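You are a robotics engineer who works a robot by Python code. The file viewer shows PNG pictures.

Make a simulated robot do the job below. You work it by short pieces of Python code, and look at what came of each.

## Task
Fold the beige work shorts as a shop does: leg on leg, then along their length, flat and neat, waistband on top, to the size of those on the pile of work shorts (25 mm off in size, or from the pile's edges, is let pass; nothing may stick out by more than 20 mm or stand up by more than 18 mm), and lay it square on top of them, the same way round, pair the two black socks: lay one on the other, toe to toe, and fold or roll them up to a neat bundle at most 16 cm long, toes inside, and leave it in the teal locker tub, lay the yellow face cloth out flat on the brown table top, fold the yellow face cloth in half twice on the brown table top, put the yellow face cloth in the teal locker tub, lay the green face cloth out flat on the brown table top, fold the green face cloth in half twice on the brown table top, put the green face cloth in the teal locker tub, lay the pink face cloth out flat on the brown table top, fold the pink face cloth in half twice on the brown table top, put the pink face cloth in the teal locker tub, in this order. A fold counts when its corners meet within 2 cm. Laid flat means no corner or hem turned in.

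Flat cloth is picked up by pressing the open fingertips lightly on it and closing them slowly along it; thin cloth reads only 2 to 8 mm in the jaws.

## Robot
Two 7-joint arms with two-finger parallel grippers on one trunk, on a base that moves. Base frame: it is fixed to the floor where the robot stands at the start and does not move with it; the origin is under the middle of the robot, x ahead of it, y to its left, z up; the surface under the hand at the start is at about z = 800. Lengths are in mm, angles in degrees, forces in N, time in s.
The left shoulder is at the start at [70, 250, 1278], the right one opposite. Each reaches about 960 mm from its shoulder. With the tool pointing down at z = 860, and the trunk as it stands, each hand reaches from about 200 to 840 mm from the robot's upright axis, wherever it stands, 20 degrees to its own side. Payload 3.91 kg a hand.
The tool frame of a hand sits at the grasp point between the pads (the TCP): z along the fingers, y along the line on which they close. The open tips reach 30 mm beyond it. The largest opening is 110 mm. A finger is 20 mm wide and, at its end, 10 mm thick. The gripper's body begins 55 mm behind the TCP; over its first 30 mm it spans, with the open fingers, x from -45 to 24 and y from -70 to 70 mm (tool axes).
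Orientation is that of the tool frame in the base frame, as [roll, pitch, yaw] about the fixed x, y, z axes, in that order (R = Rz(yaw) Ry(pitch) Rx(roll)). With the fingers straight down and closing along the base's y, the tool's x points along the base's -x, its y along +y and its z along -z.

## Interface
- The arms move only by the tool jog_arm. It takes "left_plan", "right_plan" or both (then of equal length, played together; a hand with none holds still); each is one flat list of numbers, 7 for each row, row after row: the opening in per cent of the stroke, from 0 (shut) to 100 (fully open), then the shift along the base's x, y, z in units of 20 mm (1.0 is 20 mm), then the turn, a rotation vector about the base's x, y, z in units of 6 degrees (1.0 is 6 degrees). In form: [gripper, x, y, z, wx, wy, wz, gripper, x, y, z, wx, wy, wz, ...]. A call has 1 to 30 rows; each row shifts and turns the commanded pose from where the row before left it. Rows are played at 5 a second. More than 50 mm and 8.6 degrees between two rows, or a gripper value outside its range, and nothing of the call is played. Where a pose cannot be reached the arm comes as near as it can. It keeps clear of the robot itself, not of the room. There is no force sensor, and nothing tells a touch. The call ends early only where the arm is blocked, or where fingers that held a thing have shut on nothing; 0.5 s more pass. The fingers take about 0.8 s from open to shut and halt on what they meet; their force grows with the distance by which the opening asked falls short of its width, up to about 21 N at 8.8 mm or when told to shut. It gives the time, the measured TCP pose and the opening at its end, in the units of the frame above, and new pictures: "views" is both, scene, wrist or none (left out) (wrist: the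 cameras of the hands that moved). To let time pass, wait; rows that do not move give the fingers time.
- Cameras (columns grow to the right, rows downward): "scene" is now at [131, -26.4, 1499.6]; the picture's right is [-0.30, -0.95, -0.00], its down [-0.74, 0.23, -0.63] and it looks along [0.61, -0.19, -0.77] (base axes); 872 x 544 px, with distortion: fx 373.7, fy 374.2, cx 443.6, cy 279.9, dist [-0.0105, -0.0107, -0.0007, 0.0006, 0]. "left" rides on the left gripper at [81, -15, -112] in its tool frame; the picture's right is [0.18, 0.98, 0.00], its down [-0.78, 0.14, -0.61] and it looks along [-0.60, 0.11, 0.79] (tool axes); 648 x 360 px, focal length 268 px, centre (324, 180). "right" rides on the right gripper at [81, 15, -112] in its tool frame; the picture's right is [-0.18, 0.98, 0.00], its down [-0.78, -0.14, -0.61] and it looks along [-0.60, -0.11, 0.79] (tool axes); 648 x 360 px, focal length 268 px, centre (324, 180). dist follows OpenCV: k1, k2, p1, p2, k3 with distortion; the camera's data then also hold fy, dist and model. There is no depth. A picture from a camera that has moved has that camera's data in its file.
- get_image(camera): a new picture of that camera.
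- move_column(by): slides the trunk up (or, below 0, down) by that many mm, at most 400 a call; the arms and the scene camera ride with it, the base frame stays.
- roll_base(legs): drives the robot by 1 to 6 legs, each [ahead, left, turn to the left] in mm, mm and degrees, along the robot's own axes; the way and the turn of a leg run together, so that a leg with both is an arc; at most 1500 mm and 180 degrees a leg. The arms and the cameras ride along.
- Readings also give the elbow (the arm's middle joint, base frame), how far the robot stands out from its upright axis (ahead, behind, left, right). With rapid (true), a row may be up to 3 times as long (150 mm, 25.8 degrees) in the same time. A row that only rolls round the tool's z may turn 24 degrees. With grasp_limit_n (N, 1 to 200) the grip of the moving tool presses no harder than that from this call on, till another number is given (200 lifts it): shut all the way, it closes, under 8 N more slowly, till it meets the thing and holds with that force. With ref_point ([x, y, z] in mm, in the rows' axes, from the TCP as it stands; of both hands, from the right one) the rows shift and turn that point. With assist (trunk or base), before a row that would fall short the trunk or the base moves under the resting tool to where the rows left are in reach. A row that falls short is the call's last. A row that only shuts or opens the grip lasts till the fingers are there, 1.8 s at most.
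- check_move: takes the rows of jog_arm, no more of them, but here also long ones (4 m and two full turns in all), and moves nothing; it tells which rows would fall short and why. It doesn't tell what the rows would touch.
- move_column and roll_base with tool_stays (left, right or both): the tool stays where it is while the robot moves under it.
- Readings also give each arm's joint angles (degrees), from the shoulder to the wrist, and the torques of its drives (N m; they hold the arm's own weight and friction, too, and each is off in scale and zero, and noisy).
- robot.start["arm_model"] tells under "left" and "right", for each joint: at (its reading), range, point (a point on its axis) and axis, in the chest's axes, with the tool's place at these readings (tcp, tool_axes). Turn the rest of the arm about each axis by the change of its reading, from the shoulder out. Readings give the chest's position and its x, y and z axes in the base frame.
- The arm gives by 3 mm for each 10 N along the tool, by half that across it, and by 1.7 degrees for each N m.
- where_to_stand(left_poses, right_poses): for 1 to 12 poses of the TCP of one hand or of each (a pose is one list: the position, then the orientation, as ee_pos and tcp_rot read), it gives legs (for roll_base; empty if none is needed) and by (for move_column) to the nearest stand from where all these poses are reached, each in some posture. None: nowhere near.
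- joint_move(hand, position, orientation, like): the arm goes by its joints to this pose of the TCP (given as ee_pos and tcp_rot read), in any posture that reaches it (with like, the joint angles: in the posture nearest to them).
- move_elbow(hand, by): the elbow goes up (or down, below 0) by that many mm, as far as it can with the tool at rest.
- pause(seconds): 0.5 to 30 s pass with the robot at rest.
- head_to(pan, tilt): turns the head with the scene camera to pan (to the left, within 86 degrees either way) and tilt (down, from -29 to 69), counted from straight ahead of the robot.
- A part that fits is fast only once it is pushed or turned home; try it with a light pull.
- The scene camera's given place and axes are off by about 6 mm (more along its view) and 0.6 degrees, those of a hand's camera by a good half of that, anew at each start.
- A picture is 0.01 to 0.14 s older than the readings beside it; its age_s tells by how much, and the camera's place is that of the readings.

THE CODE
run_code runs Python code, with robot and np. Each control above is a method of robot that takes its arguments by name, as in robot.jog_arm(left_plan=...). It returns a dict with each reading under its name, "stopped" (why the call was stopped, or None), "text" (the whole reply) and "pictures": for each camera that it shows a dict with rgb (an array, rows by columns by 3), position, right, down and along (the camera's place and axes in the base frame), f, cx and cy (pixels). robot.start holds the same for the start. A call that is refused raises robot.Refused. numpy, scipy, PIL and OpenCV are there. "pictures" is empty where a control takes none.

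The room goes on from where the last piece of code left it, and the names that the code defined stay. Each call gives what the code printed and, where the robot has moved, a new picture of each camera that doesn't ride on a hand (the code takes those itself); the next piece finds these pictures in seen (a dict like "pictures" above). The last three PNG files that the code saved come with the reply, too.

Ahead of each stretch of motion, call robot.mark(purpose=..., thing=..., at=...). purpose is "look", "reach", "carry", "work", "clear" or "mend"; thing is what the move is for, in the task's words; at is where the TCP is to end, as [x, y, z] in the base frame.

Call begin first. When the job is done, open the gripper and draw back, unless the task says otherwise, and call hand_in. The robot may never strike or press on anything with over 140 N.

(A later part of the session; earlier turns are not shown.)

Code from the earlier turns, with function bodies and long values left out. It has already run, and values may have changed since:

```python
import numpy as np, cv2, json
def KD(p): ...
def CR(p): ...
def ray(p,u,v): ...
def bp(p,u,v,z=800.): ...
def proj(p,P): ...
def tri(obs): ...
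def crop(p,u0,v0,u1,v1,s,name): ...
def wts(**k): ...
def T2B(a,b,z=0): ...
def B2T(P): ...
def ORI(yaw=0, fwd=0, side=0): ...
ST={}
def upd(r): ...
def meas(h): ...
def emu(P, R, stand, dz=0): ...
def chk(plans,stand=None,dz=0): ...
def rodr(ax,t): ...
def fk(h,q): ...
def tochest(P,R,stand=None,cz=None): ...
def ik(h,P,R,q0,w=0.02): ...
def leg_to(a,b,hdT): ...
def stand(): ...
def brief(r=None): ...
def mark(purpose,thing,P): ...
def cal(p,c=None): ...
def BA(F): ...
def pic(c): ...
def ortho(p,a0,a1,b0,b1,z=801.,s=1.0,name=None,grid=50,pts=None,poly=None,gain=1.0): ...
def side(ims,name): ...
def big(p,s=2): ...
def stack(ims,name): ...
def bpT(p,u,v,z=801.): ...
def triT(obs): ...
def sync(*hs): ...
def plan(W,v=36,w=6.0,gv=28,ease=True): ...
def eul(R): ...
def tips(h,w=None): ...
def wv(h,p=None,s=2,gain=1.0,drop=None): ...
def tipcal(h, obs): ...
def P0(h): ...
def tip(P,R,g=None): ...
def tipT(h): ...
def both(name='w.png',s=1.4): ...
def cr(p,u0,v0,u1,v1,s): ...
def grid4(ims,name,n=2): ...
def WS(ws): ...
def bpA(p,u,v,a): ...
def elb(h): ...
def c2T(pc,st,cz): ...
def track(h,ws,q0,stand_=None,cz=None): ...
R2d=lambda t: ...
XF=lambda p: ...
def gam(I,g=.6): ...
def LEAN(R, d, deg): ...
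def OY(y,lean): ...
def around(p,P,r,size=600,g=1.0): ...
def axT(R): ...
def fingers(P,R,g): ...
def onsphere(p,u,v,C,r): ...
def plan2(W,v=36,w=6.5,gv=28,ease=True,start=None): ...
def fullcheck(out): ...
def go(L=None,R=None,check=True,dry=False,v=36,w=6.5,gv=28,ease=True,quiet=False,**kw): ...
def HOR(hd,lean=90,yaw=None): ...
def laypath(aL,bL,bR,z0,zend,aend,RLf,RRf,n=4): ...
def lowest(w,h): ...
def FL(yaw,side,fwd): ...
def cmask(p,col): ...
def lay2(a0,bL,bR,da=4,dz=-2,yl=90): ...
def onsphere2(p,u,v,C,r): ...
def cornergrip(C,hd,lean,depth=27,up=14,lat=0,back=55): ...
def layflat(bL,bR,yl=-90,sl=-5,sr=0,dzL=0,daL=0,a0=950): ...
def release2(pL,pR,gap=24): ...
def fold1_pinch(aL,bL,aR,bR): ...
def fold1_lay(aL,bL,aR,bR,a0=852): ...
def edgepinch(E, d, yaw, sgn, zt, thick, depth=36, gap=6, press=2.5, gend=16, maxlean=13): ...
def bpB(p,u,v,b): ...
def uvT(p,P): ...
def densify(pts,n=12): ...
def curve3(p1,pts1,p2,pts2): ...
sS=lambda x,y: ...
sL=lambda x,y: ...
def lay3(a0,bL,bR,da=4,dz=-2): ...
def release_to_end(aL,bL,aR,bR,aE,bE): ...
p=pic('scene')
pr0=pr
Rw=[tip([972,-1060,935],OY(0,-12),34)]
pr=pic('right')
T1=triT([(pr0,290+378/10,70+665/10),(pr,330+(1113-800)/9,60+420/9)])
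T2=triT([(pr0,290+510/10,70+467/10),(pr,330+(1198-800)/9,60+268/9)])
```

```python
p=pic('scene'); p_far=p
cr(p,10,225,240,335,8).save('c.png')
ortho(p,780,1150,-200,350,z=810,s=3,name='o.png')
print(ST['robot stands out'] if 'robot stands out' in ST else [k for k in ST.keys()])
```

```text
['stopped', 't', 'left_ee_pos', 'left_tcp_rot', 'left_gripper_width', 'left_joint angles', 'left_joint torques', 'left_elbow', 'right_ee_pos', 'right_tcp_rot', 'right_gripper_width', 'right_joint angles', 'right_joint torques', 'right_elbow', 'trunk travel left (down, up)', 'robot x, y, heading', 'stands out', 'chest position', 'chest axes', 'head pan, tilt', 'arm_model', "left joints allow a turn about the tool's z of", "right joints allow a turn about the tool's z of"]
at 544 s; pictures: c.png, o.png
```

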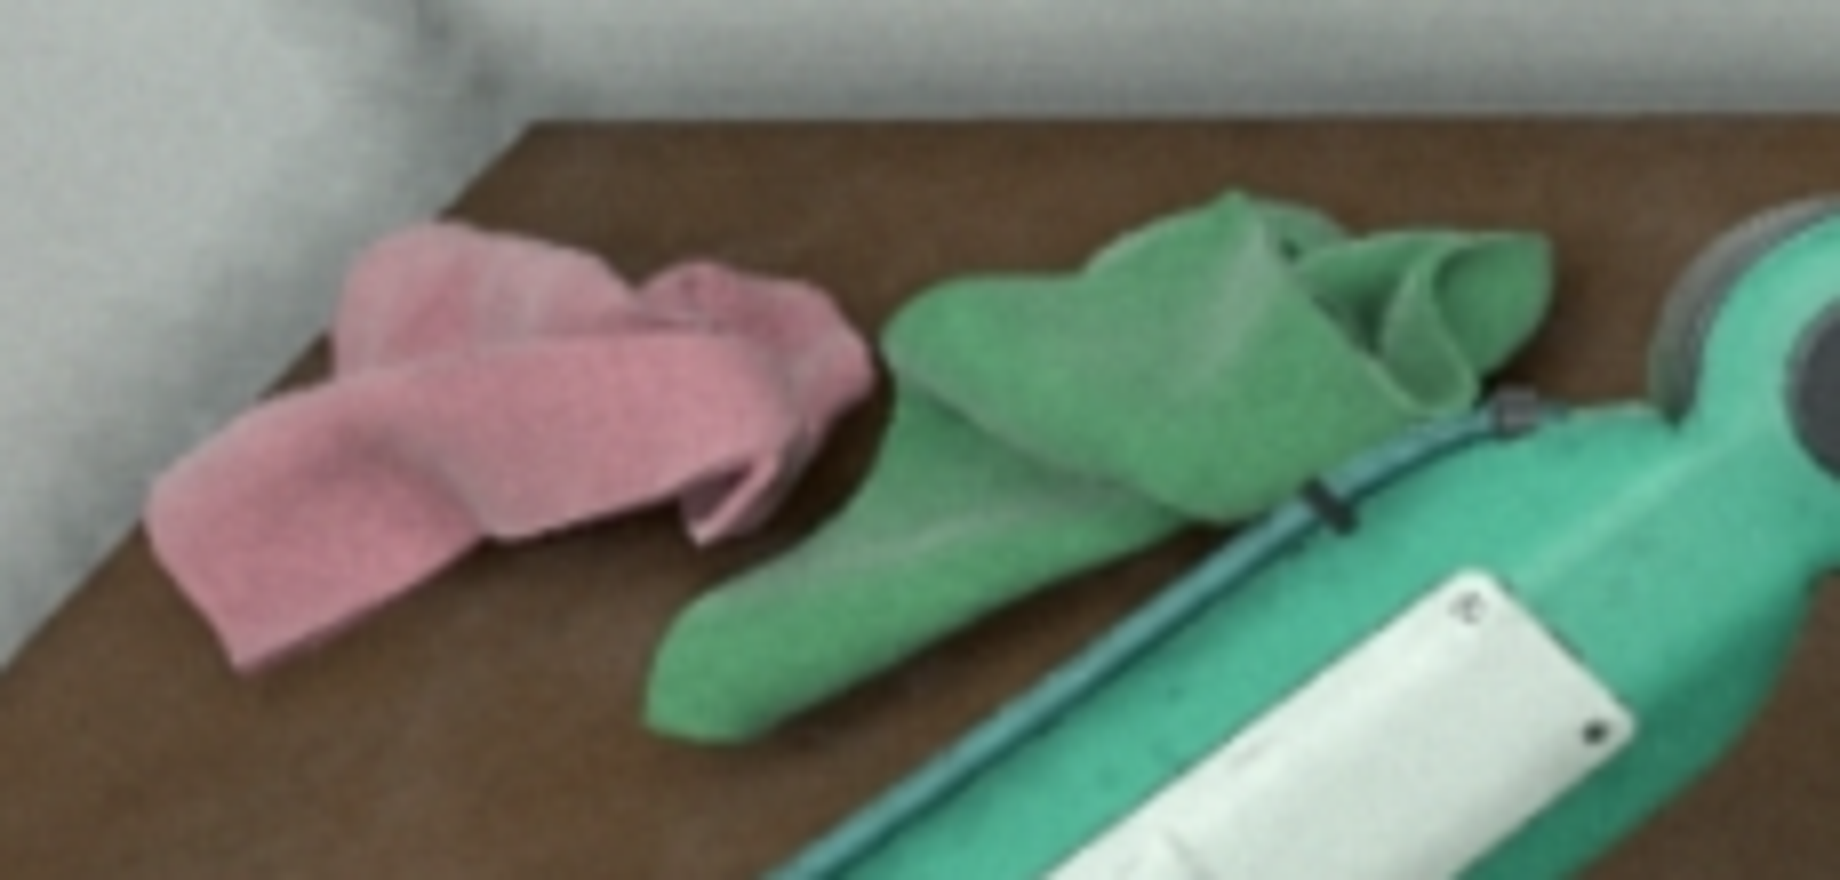

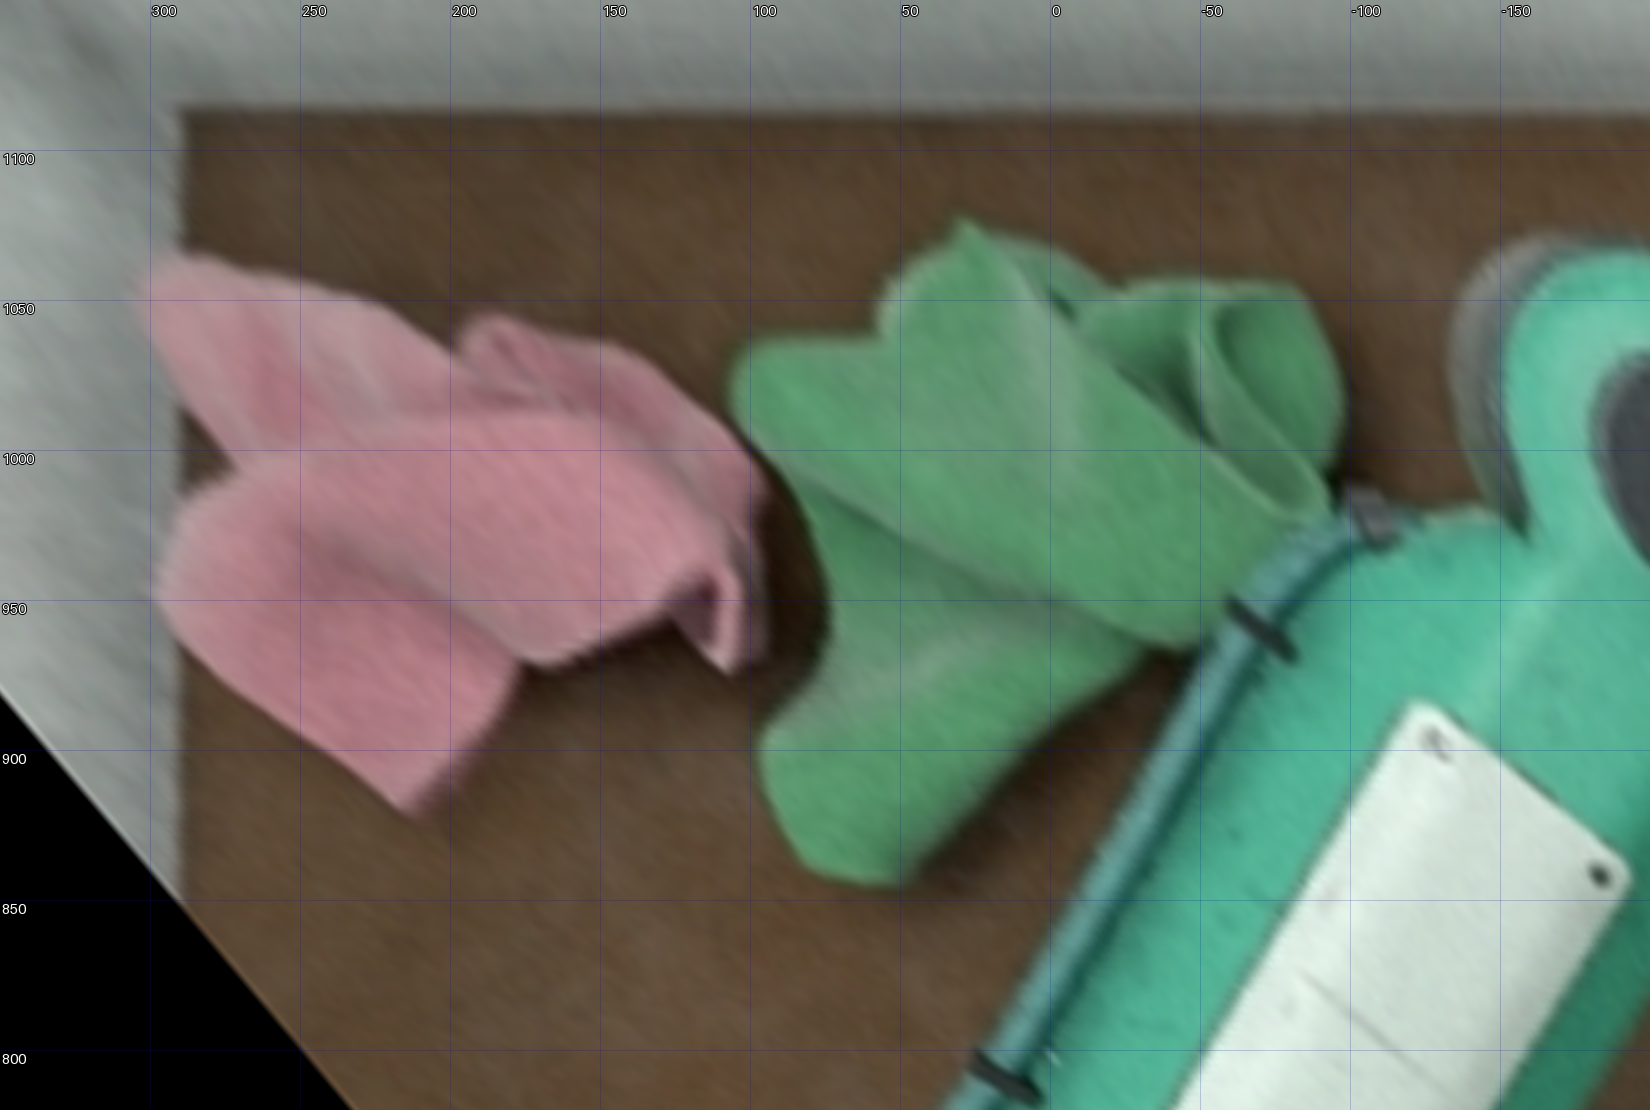

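```python
CL='green'
Lw=[tip([800,-470,930],OY(0,26),38),tip([905,-300,990],ORI(0,10),40)]
Rw=[tip([940,-1030,1000],ORI(10,4,20),36),tip([800,-872,1030],ORI(62,8,42),36)]
q=track('left',WS(Lw),np.array(ST['left_joint angles']))
track('right',WS(Rw),np.array(ST['right_joint angles']))
print('after drive')
track('left',WS([tip([905,-20,990],ORI(0,10)),tip([1020,0,890],ORI(0,8)),tip([1030,0,845],ORI(-60,8)),tip([863,60,805],ORI(0,0))]),q,stand_=np.array([222,-400,0]))
go(L=Lw,R=Rw,dry=True); print(ST['stands out'])
```

```text
left [ 800. -457.  957.] q [ 51.  47. -48. 102.  86. -87.  45.] err 0.0 elbowT [ 523. -145. 1037.]
left [ 900. -300. 1020.] q [ 67.  50. -55.  87.  69. -98.  29.] err 0.0 elbowT [ 550. -135. 1109.]
right [  938. -1040.  1028.] q [ 79.  47. -70.  69.  96. -88.  11.] err 0.0 elbowT [  573. -1209.  1155.]
right [ 796. -892. 1052.] q [ 65.  58. -60. 108. 104. -66. -17.] err 0.0 elbowT [  499. -1261.  1119.]
after drive
left [ 900.  -20. 1020.] q [ 68.  49. -55.  87.  69. -98.  29.] err 0.0 elbowT [ 550.  144. 1108.]
left [1016.   -0.  920.] q [ 71.  33. -60.  48.  64. -85.  11.] err 0.0 elbowT [ 623.   52. 1096.]
left [1026.   -0.  875.] q [ 70.  30. -65.  41.  66. -79. -52.] err 0.0 elbowT [ 632.   34. 1090.]
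left [863.  60. 835.] q [ 54.  52. -60.  76.  70. -86.  18.] err 0.0 elbowT [ 507.  158. 1060.]
12 rows; CHECK: every row is in reach
[800.0, 290.0, 620.0, 570.0]
at 544 s; pictures: scene
```

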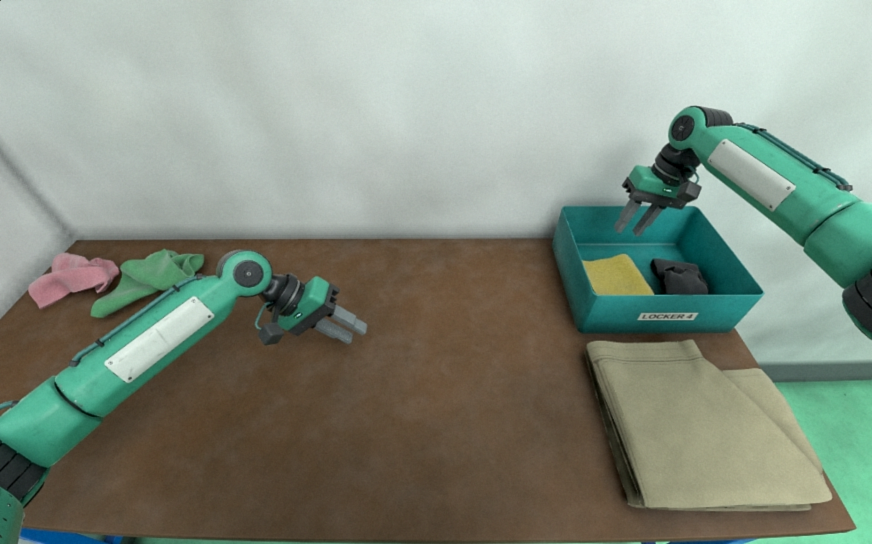

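```python
p=pic('scene')
side([cr(p,0,490,220,544,4.4),cr(p,600,490,820,544,4.4)],'c.png')
for uv in [(30,535),(112,538),(125,540),(645,542),(720,542)]:
    print(uv,[bpT(p,*uv,z) for z in (0,200,400,700)])
```

```text
(30, 535) [array([567.2, 709.3,   0. ]), array([539.3, 514.5, 200. ]), array([511.3, 319.7, 400. ]), array([469.4,  27.6, 700. ])]
(112, 538) [array([577.6, 410.7,   0. ]), array([548.2, 257.7, 200. ]), array([518.8, 104.7, 400. ]), array([ 474.7, -124.8,  700. ])]
(125, 540) [array([573.9, 363.1,   0. ]), array([545. , 216.8, 200. ]), array([516.2,  70.5, 400. ]), array([ 472.8, -149. ,  700. ])]
(645, 542) [array([  575.9, -1318.2,     0. ]), array([  546.7, -1229.3,   200. ]), array([  517.6, -1140.3,   400. ]), array([  473.9, -1006.9,   700. ])]
(720, 542) [array([  568.9, -1561.4,     0. ]), array([  540.7, -1438.4,   200. ]), array([  512.6, -1315.4,   400. ]), array([  470.3, -1130.9,   700. ])]
at 544 s; pictures: c.png
```

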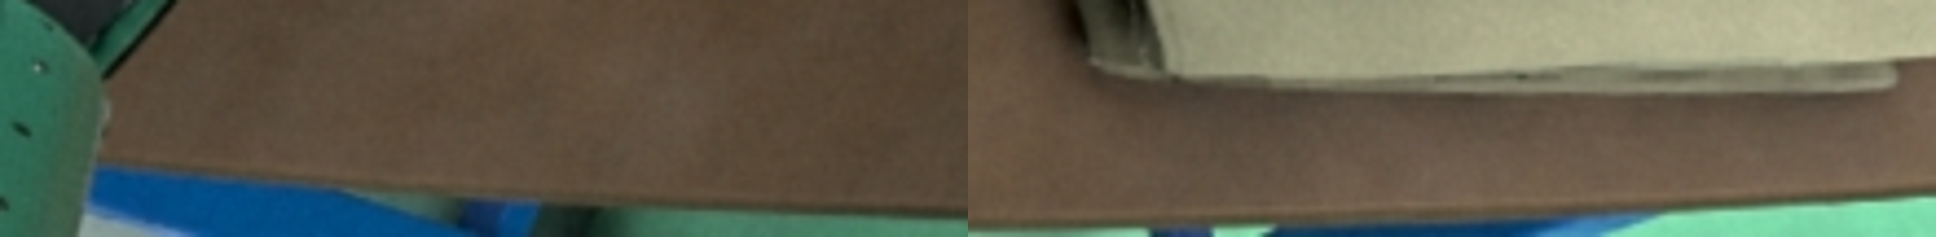

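```python
mark('reach','green face cloth',T2B(*tip([905,-20,990],ORI(0,10))[0]))
go(L=Lw,R=Rw,v=36)
upd(robot.roll_base(legs=[leg_to(222,-400,0)])); sync()
print(stand(),tipT('left'),elb('left'),ST['stopped'])
p=pic('scene'); pl=pic('left')
big(pl,2.6).save('w.png'); cr(p,60,180,400,380,5).save('c.png')
```

```text
left 12 rows tip [ 907.1 -298.4  989.5] lag [ 2.1  1.5 -0.4] rot 0.1 w 40.2 q [ 67  50 -54  87  69 -98  30]
right 12 rows tip [ 800.8 -871.9 1031.9] lag [0.8 0.2 1.9] rot 0.2 w 35.1 q [ 66  59 -60 109 104 -66 -16]
[ 225.7 -395.8   -0.5] [908.  -12.3 989.2] [ 549.  151. 1109.] None
at 549 s; pictures: scene, w.png, c.png
```

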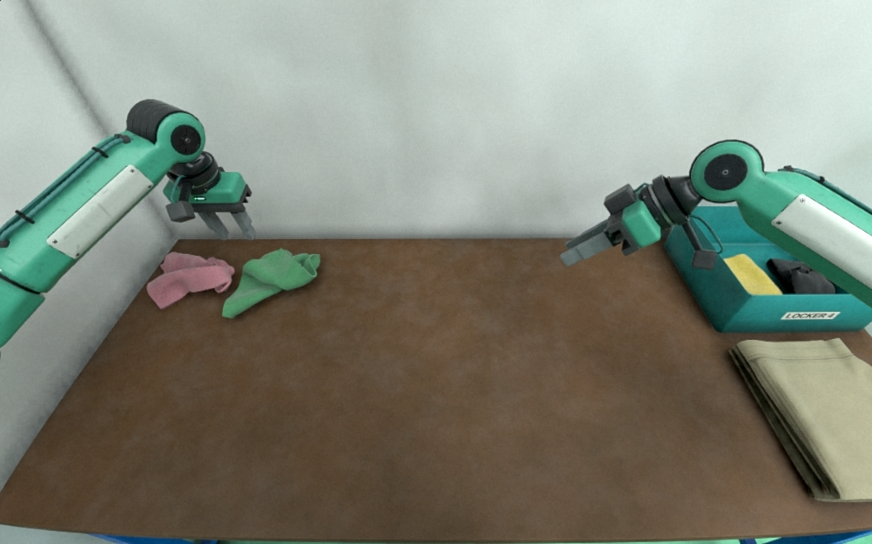

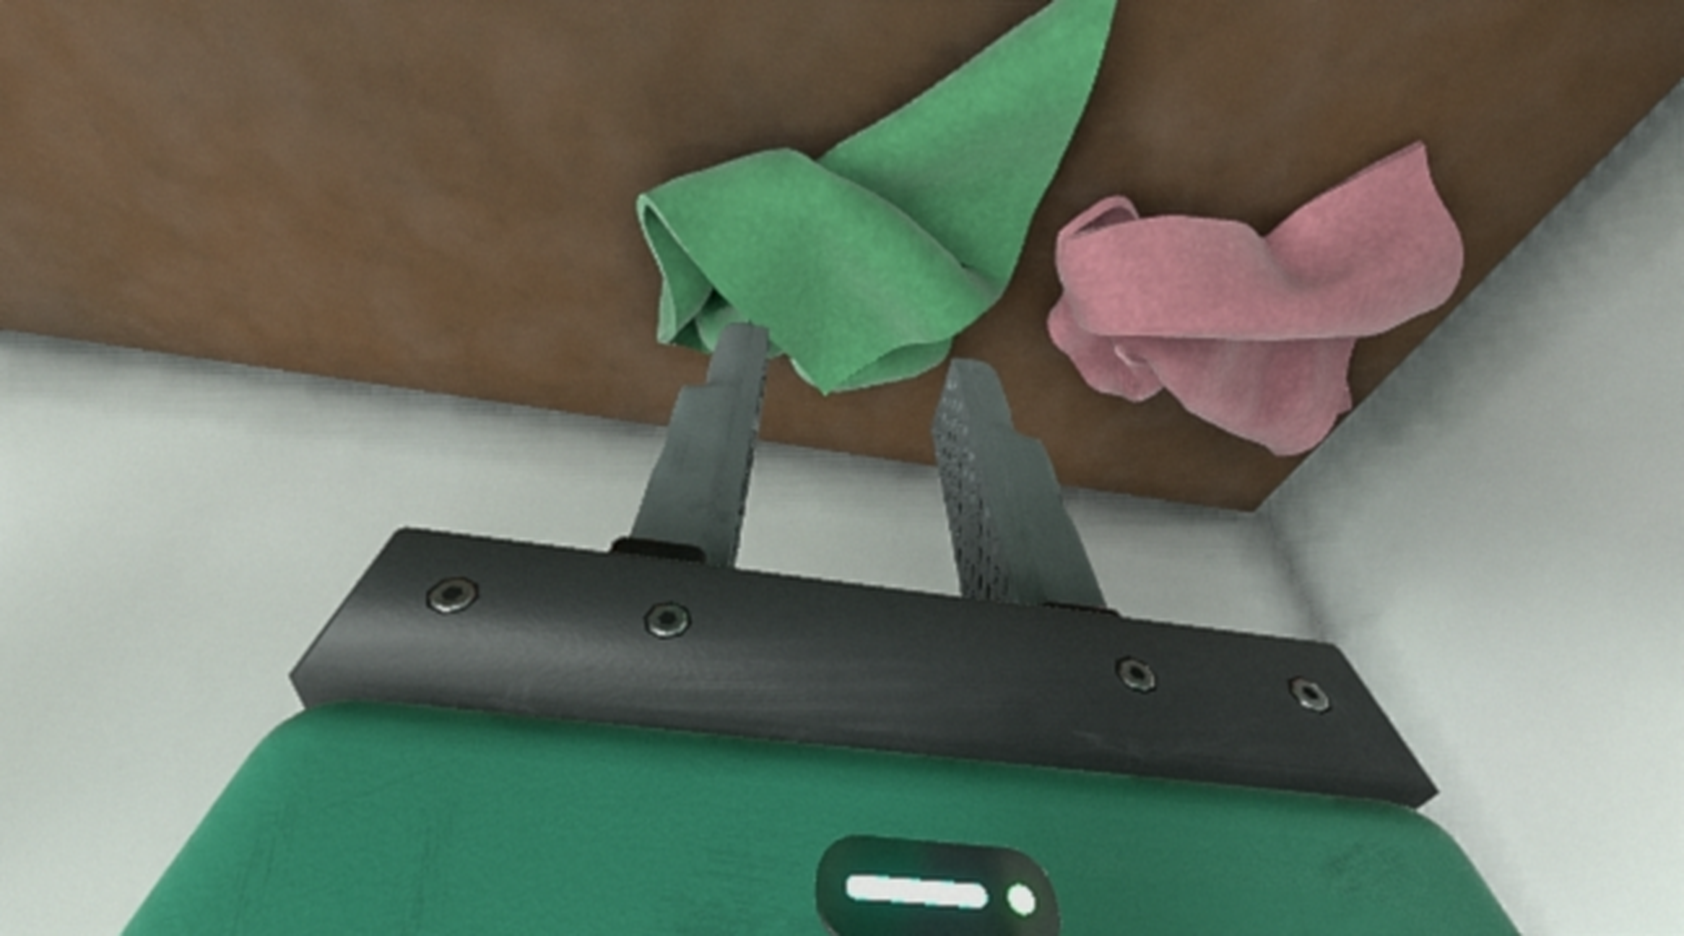

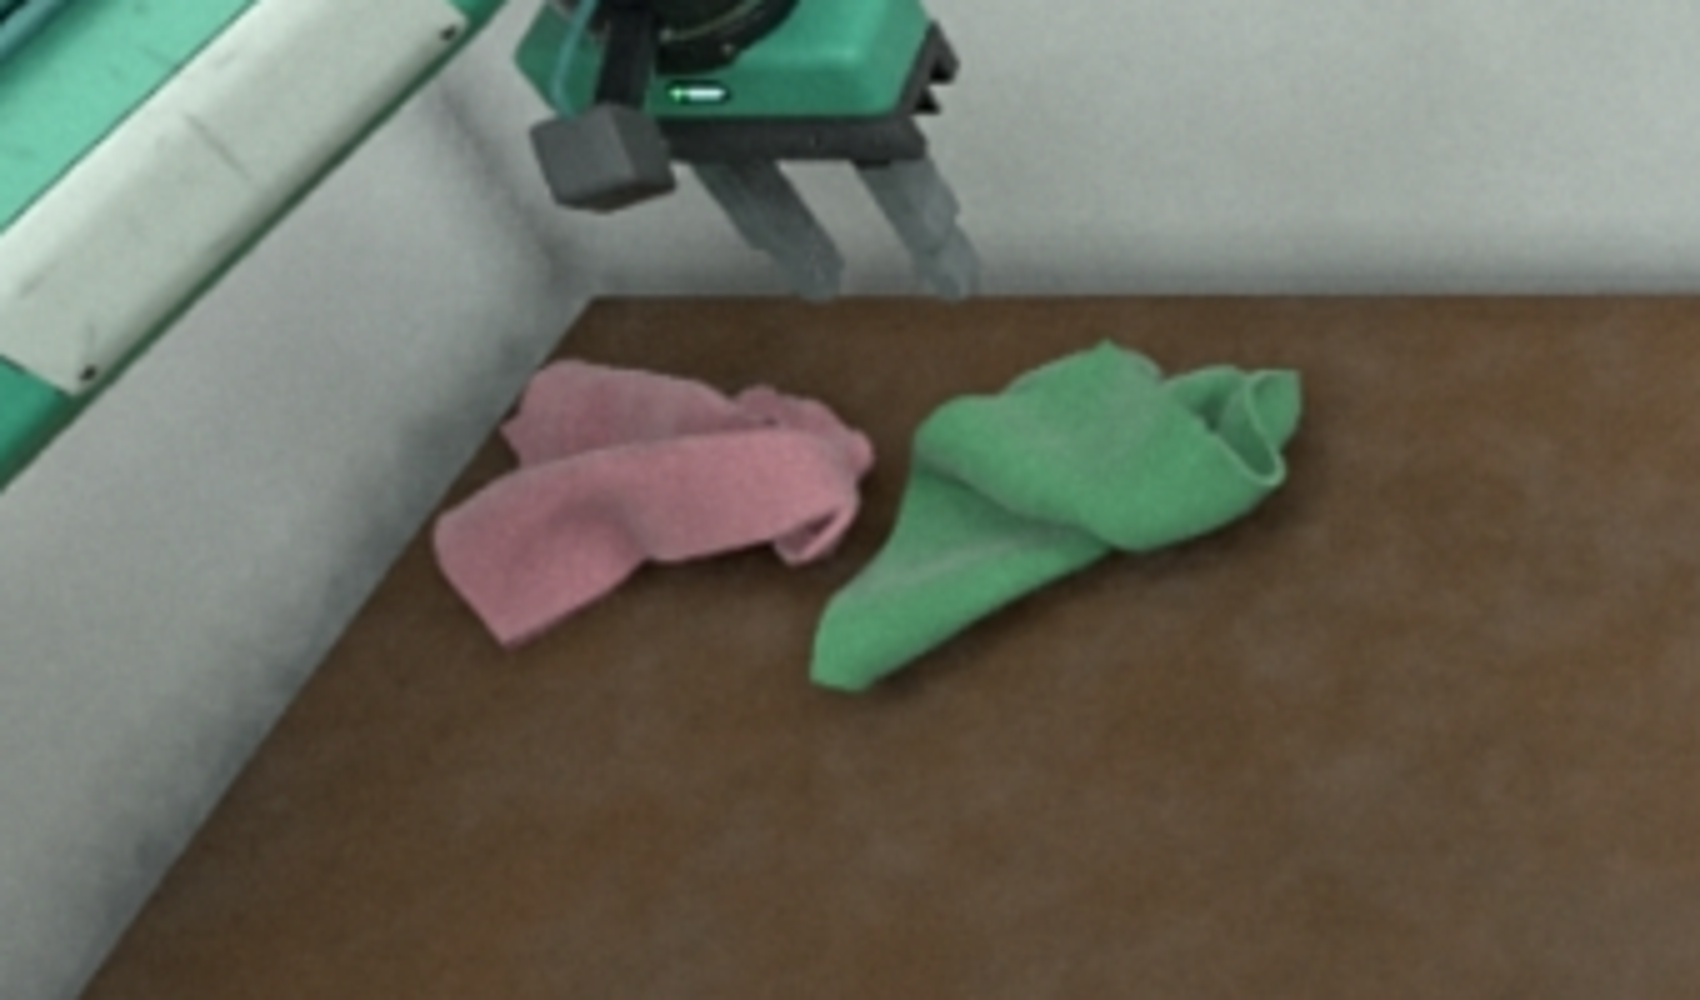

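```python
p_mid=p; pl_mid=pl
print('corner',triT([(p,60+1107/5,180+340/5),(pl,826/2.6,394/2.6)]),triT([(p,60+1107/5,180+340/5),(pl,826/2.6,394/2.6),(p_far,10+1235/8,225+190/8)]))
print('hem loop',triT([(p,60+1275/5,180+483/5),(pl,645/2.6,196/2.6)]))
print('right tip',triT([(p,60+1298/5,180+372/5),(pl,660/2.6,342/2.6)]))
print('pink corner',triT([(p,60+506/5,180+646/5),(pl,1422/2.6,143/2.6)]))
cr(pl,235,45,400,165,10).save('c.png')
```

```text
corner (array([1047.3,   -3.4,  836.3]), array([0.2, 0.2])) (array([1045.5,   -3.8,  837.8]), array([0.7, 0.3, 0.7]))
hem loop (array([966.1, -99. , 818.8]), array([1.5, 1.5]))
right tip (array([1043.9,  -92.6,  818.8]), array([0.4, 0.4]))
pink corner (array([885.9, 226.1, 802.2]), array([0.2, 0.2]))
at 549 s; pictures: c.png
```

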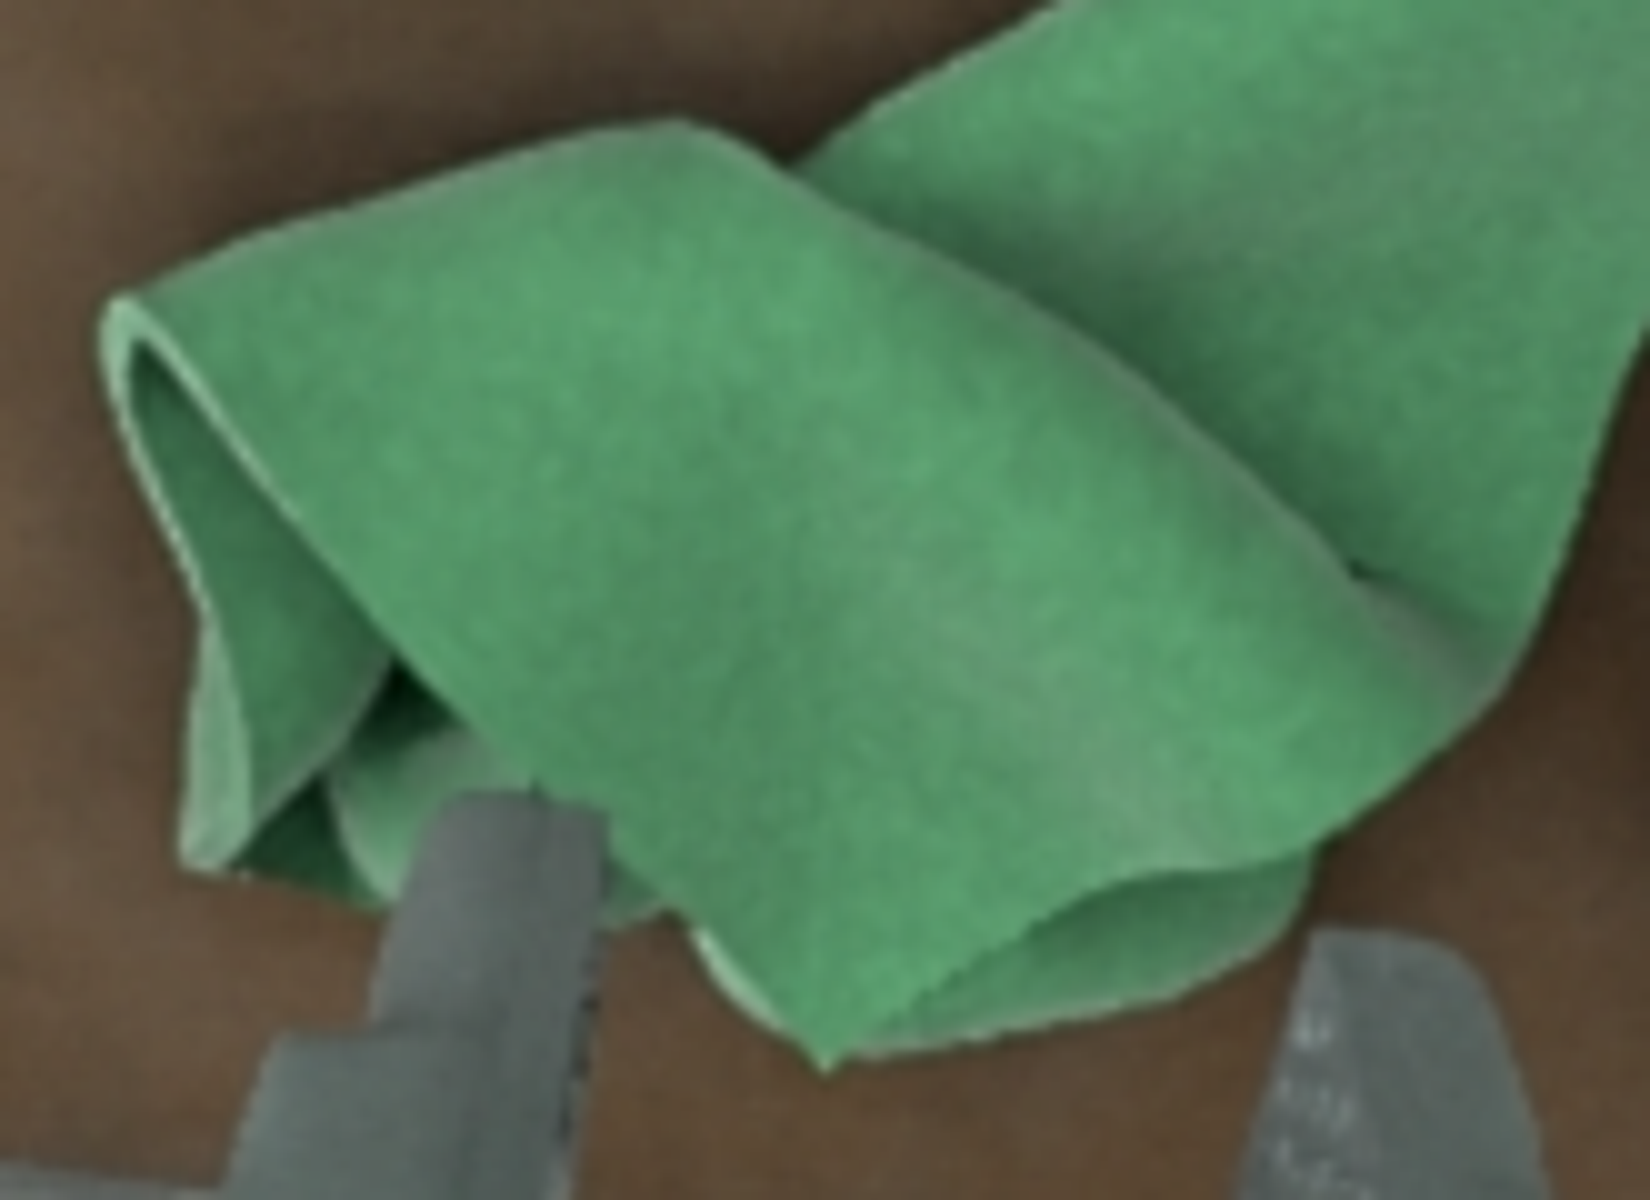

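```python
Lw=[tip([985,-6,935],ORI(-50,4),40),tip([1033,-4,872],ORI(-90,0),40)]
go(L=Lw+[tip([1034,-4,828],ORI(-90,0),40)],dry=True)
mark('reach','green face cloth',T2B(*Lw[-1][0]))
go(L=Lw,v=[34,24],w=8)
pl=pic('left'); p=pic('scene')
side([big(pl,2),cr(p,220,170,340,310,5)],'w.png')
```

```text
18 rows; CHECK: every row is in reach
left 13 rows tip [1032.6   -4.   872.8] lag [-0.4  0.   0.8] rot 0.1 w 40.2 q [ 76  25 -65  31  68 -88 -86]
at 553 s; pictures: scene, w.png
```

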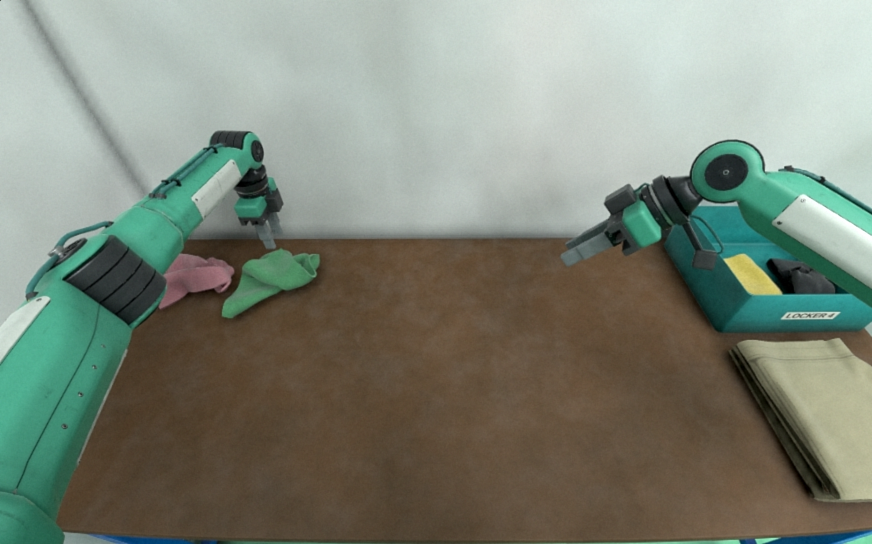

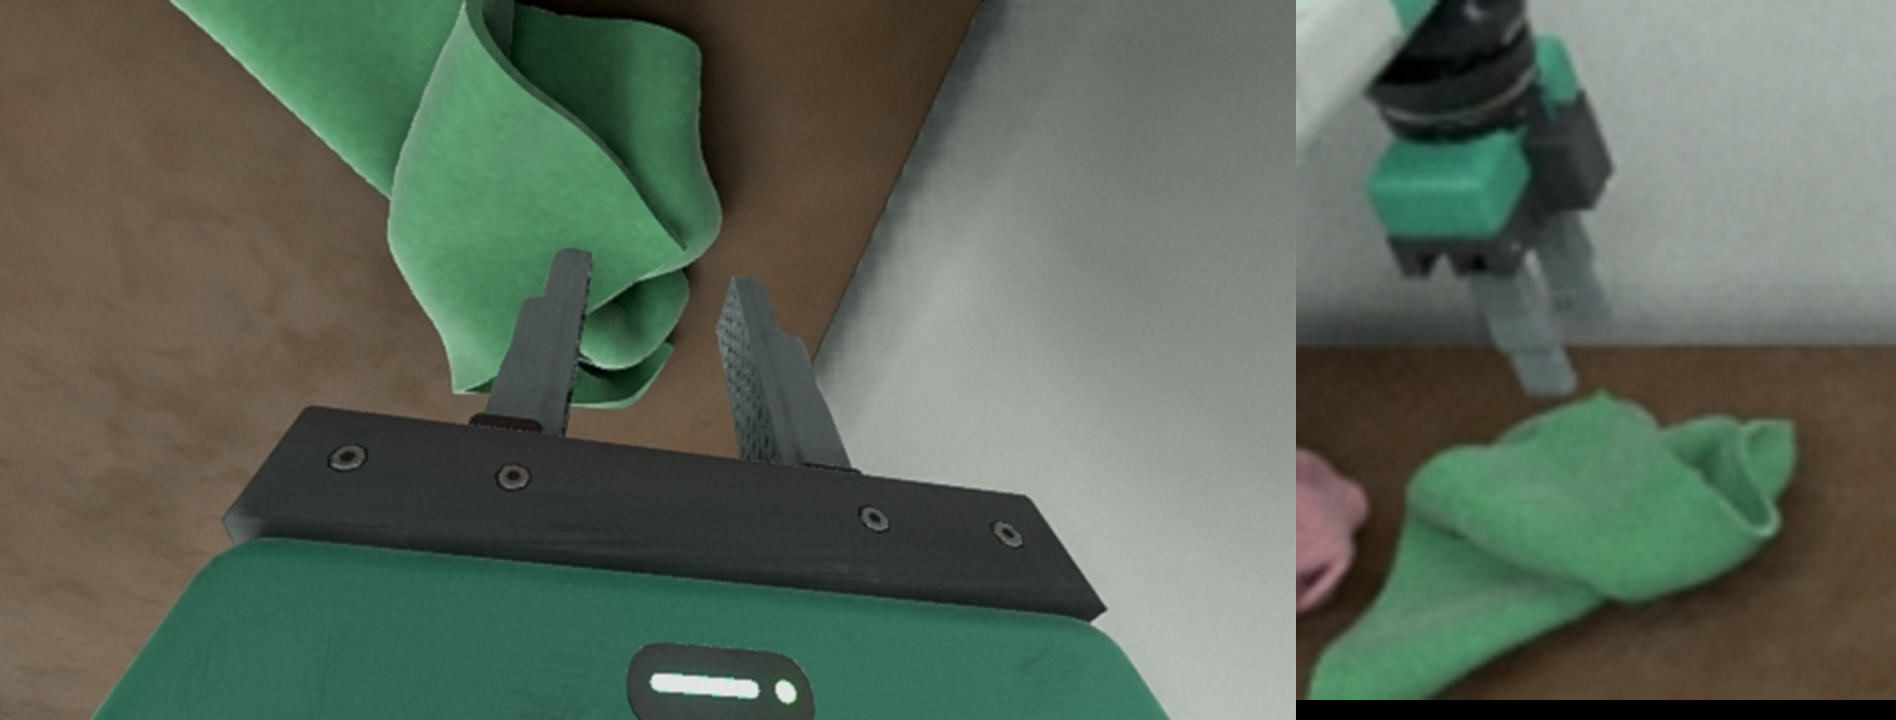

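```python
cr(pl,230,20,380,190,7).save('c.png')
print('corner',triT([(pl_mid,826/2.6,394/2.6),(pl,685/2,251/2)]))
```

```text
corner (array([1042.2,   -4. ,  842. ]), array([0.1, 0.1]))
at 553 s; pictures: c.png
```

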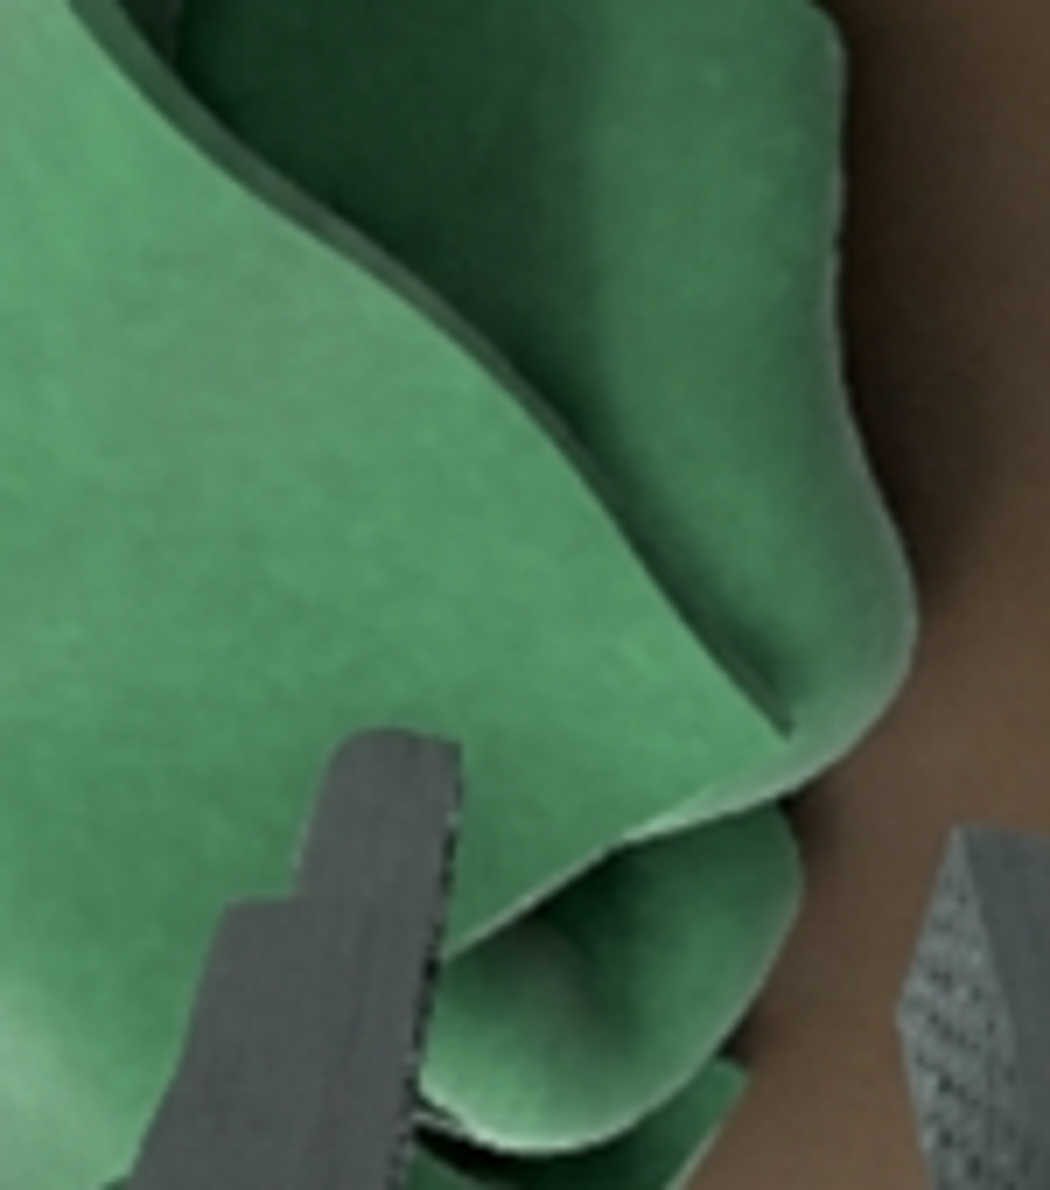

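```python
c1=[(230+u/7,20+v/7) for u,v in [(700,650),(580,480),(450,335),(300,220)]]
c2=[(235+u/10,45+v/10) for u,v in [(826,1072),(900,1010),(1000,940),(1120,878),(1220,865),(1310,845),(1400,775),(1500,690)]]
for r in curve3(pl,c1,pl_mid,c2): print(r)
Rg=OY(-90,-8); print(fingers([1030,-4,834],Rg,38))
mark('reach','green face cloth',T2B(*tip([1030,-4,834],Rg)[0]))
go(L=[tip([1030,-4,850],OY(-90,-6),38),tip([1030,-4,833.5],Rg,38)],v=[14,8])
pl=pic('left'); p=pic('scene')
side([cr(pl,200,20,440,220,4.5),cr(p,230,200,330,300,8)],'w.png')
```

```text
(array([1032. ,    3.4,  841.6]), array([0., 0.]))
(array([1018.4,   16.2,  838.3]), array([0.2, 0.2]))
(array([1005.4,   27.4,  840.3]), array([0.1, 0.1]))
(array([993.2,  37.1, 850.7]), array([0.1, 0.1]))
(array([1006.2,   -4. ,  830.7]), array([1053.8,   -4. ,  837.3]))
left 6 rows tip [1029.3   -4.   833.7] lag [-0.8  0.   0.2] rot 0.1 w 40.2 q [ 70  32 -67  45  68 -78 -79]
at 555 s; pictures: scene, w.png
```

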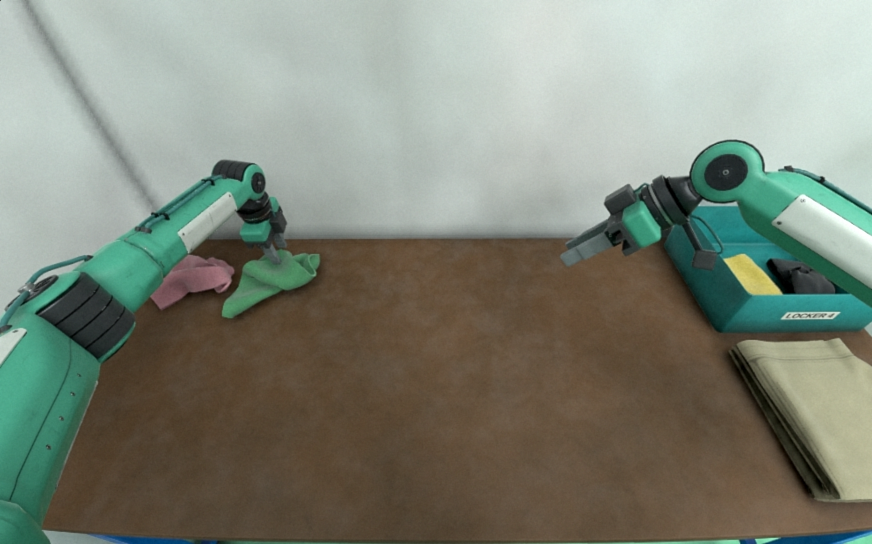

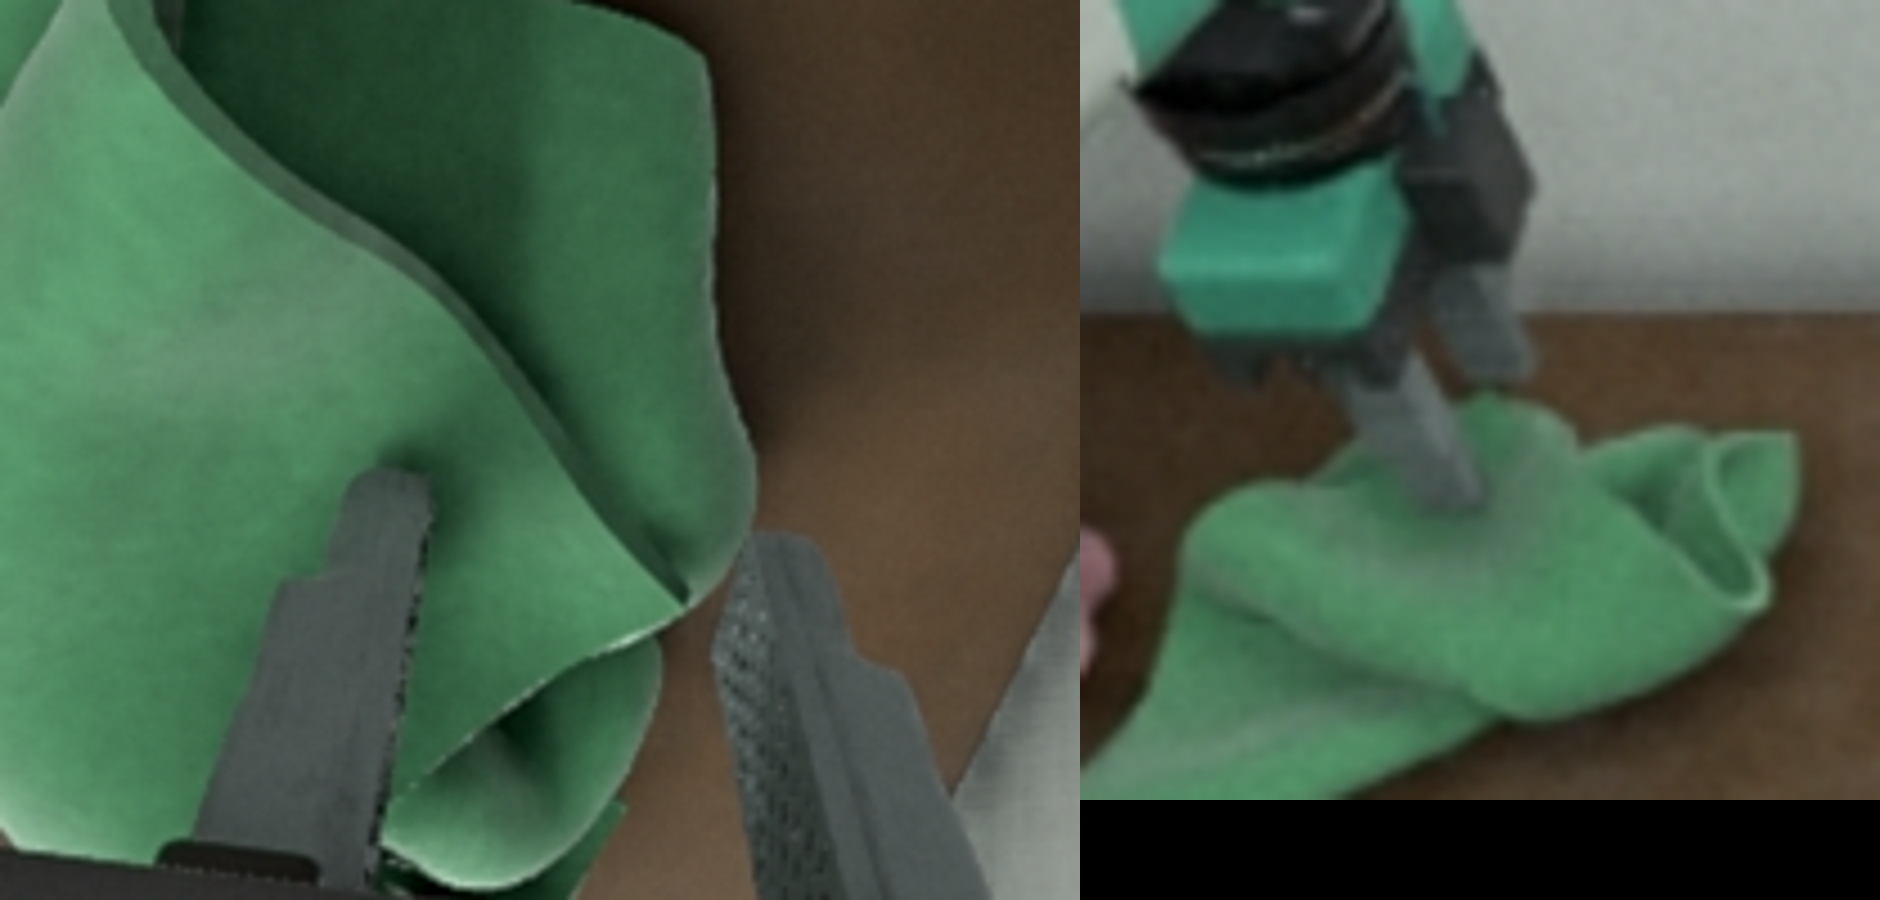

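```python
print(triT([(pl,200+688/4.5,20+604/4.5),(p,230+(1482-1080)/8,200+394/8)]))
for z in (832,836,840,844): print(z,bpT(pl,200+688/4.5,20+604/4.5,z))
print('outer tip',triT([(pl,200+790/4.5,20+535/4.5),(p,230+(1472-1080)/8,200+380/8)]))
print(fingers(tipT('left'),meas('left')[1],40))
```

```text
(array([1041.8,   -4.7,  839. ]), array([0.8, 0.8]))
832 [1045.4   -9.7  832. ]
836 [1043.8   -7.2  836. ]
840 [1042.2   -4.7  840. ]
844 [1040.6   -2.2  844. ]
outer tip (array([1055. ,    4. ,  833.5]), array([1.1, 1.1]))
(array([1004.5,   -4. ,  830.2]), array([1054.1,   -4. ,  837.2]))
at 555 s; pictures: none, as the robot has not moved
```

```python
def inner_fixed(I,d,yaw,lean,g,sgn=1):
    # I: inner fingertip centre; returns tip centre
    R=OY(yaw,lean); y=axT(R)[1]
    return tip(np.array(I,float)-sgn*y*(g/2+5),R,g)
I=[1005,-4,826.5]
Lw=[inner_fixed(I,None,-90,l,g,sgn=-1) for l,g in ((-8,37),(-9,26),(-11,14))]
for w_ in Lw: print(np.round(w_[0],1),w_[2])
go(L=Lw+[(None,None,0)],v=6,gv=5,ease=False)
pl=pic('left'); p=pic('scene')
side([cr(pl,200,20,440,220,4.5),cr(p,230,200,330,300,8)],'w.png')
```

```text
[1024.1   -4.   859.5] 37
[1018.1   -4.   858.9] 26
[1011.1   -4.   858.2] 14
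left 8 rows tip [1017.1   -4.2  829.2] lag [ 0.4 -0.2  0.5] rot 0.2 w 4.3 q [ 67  36 -66  53  67 -76 -75]
at 562 s; pictures: scene, w.png
```

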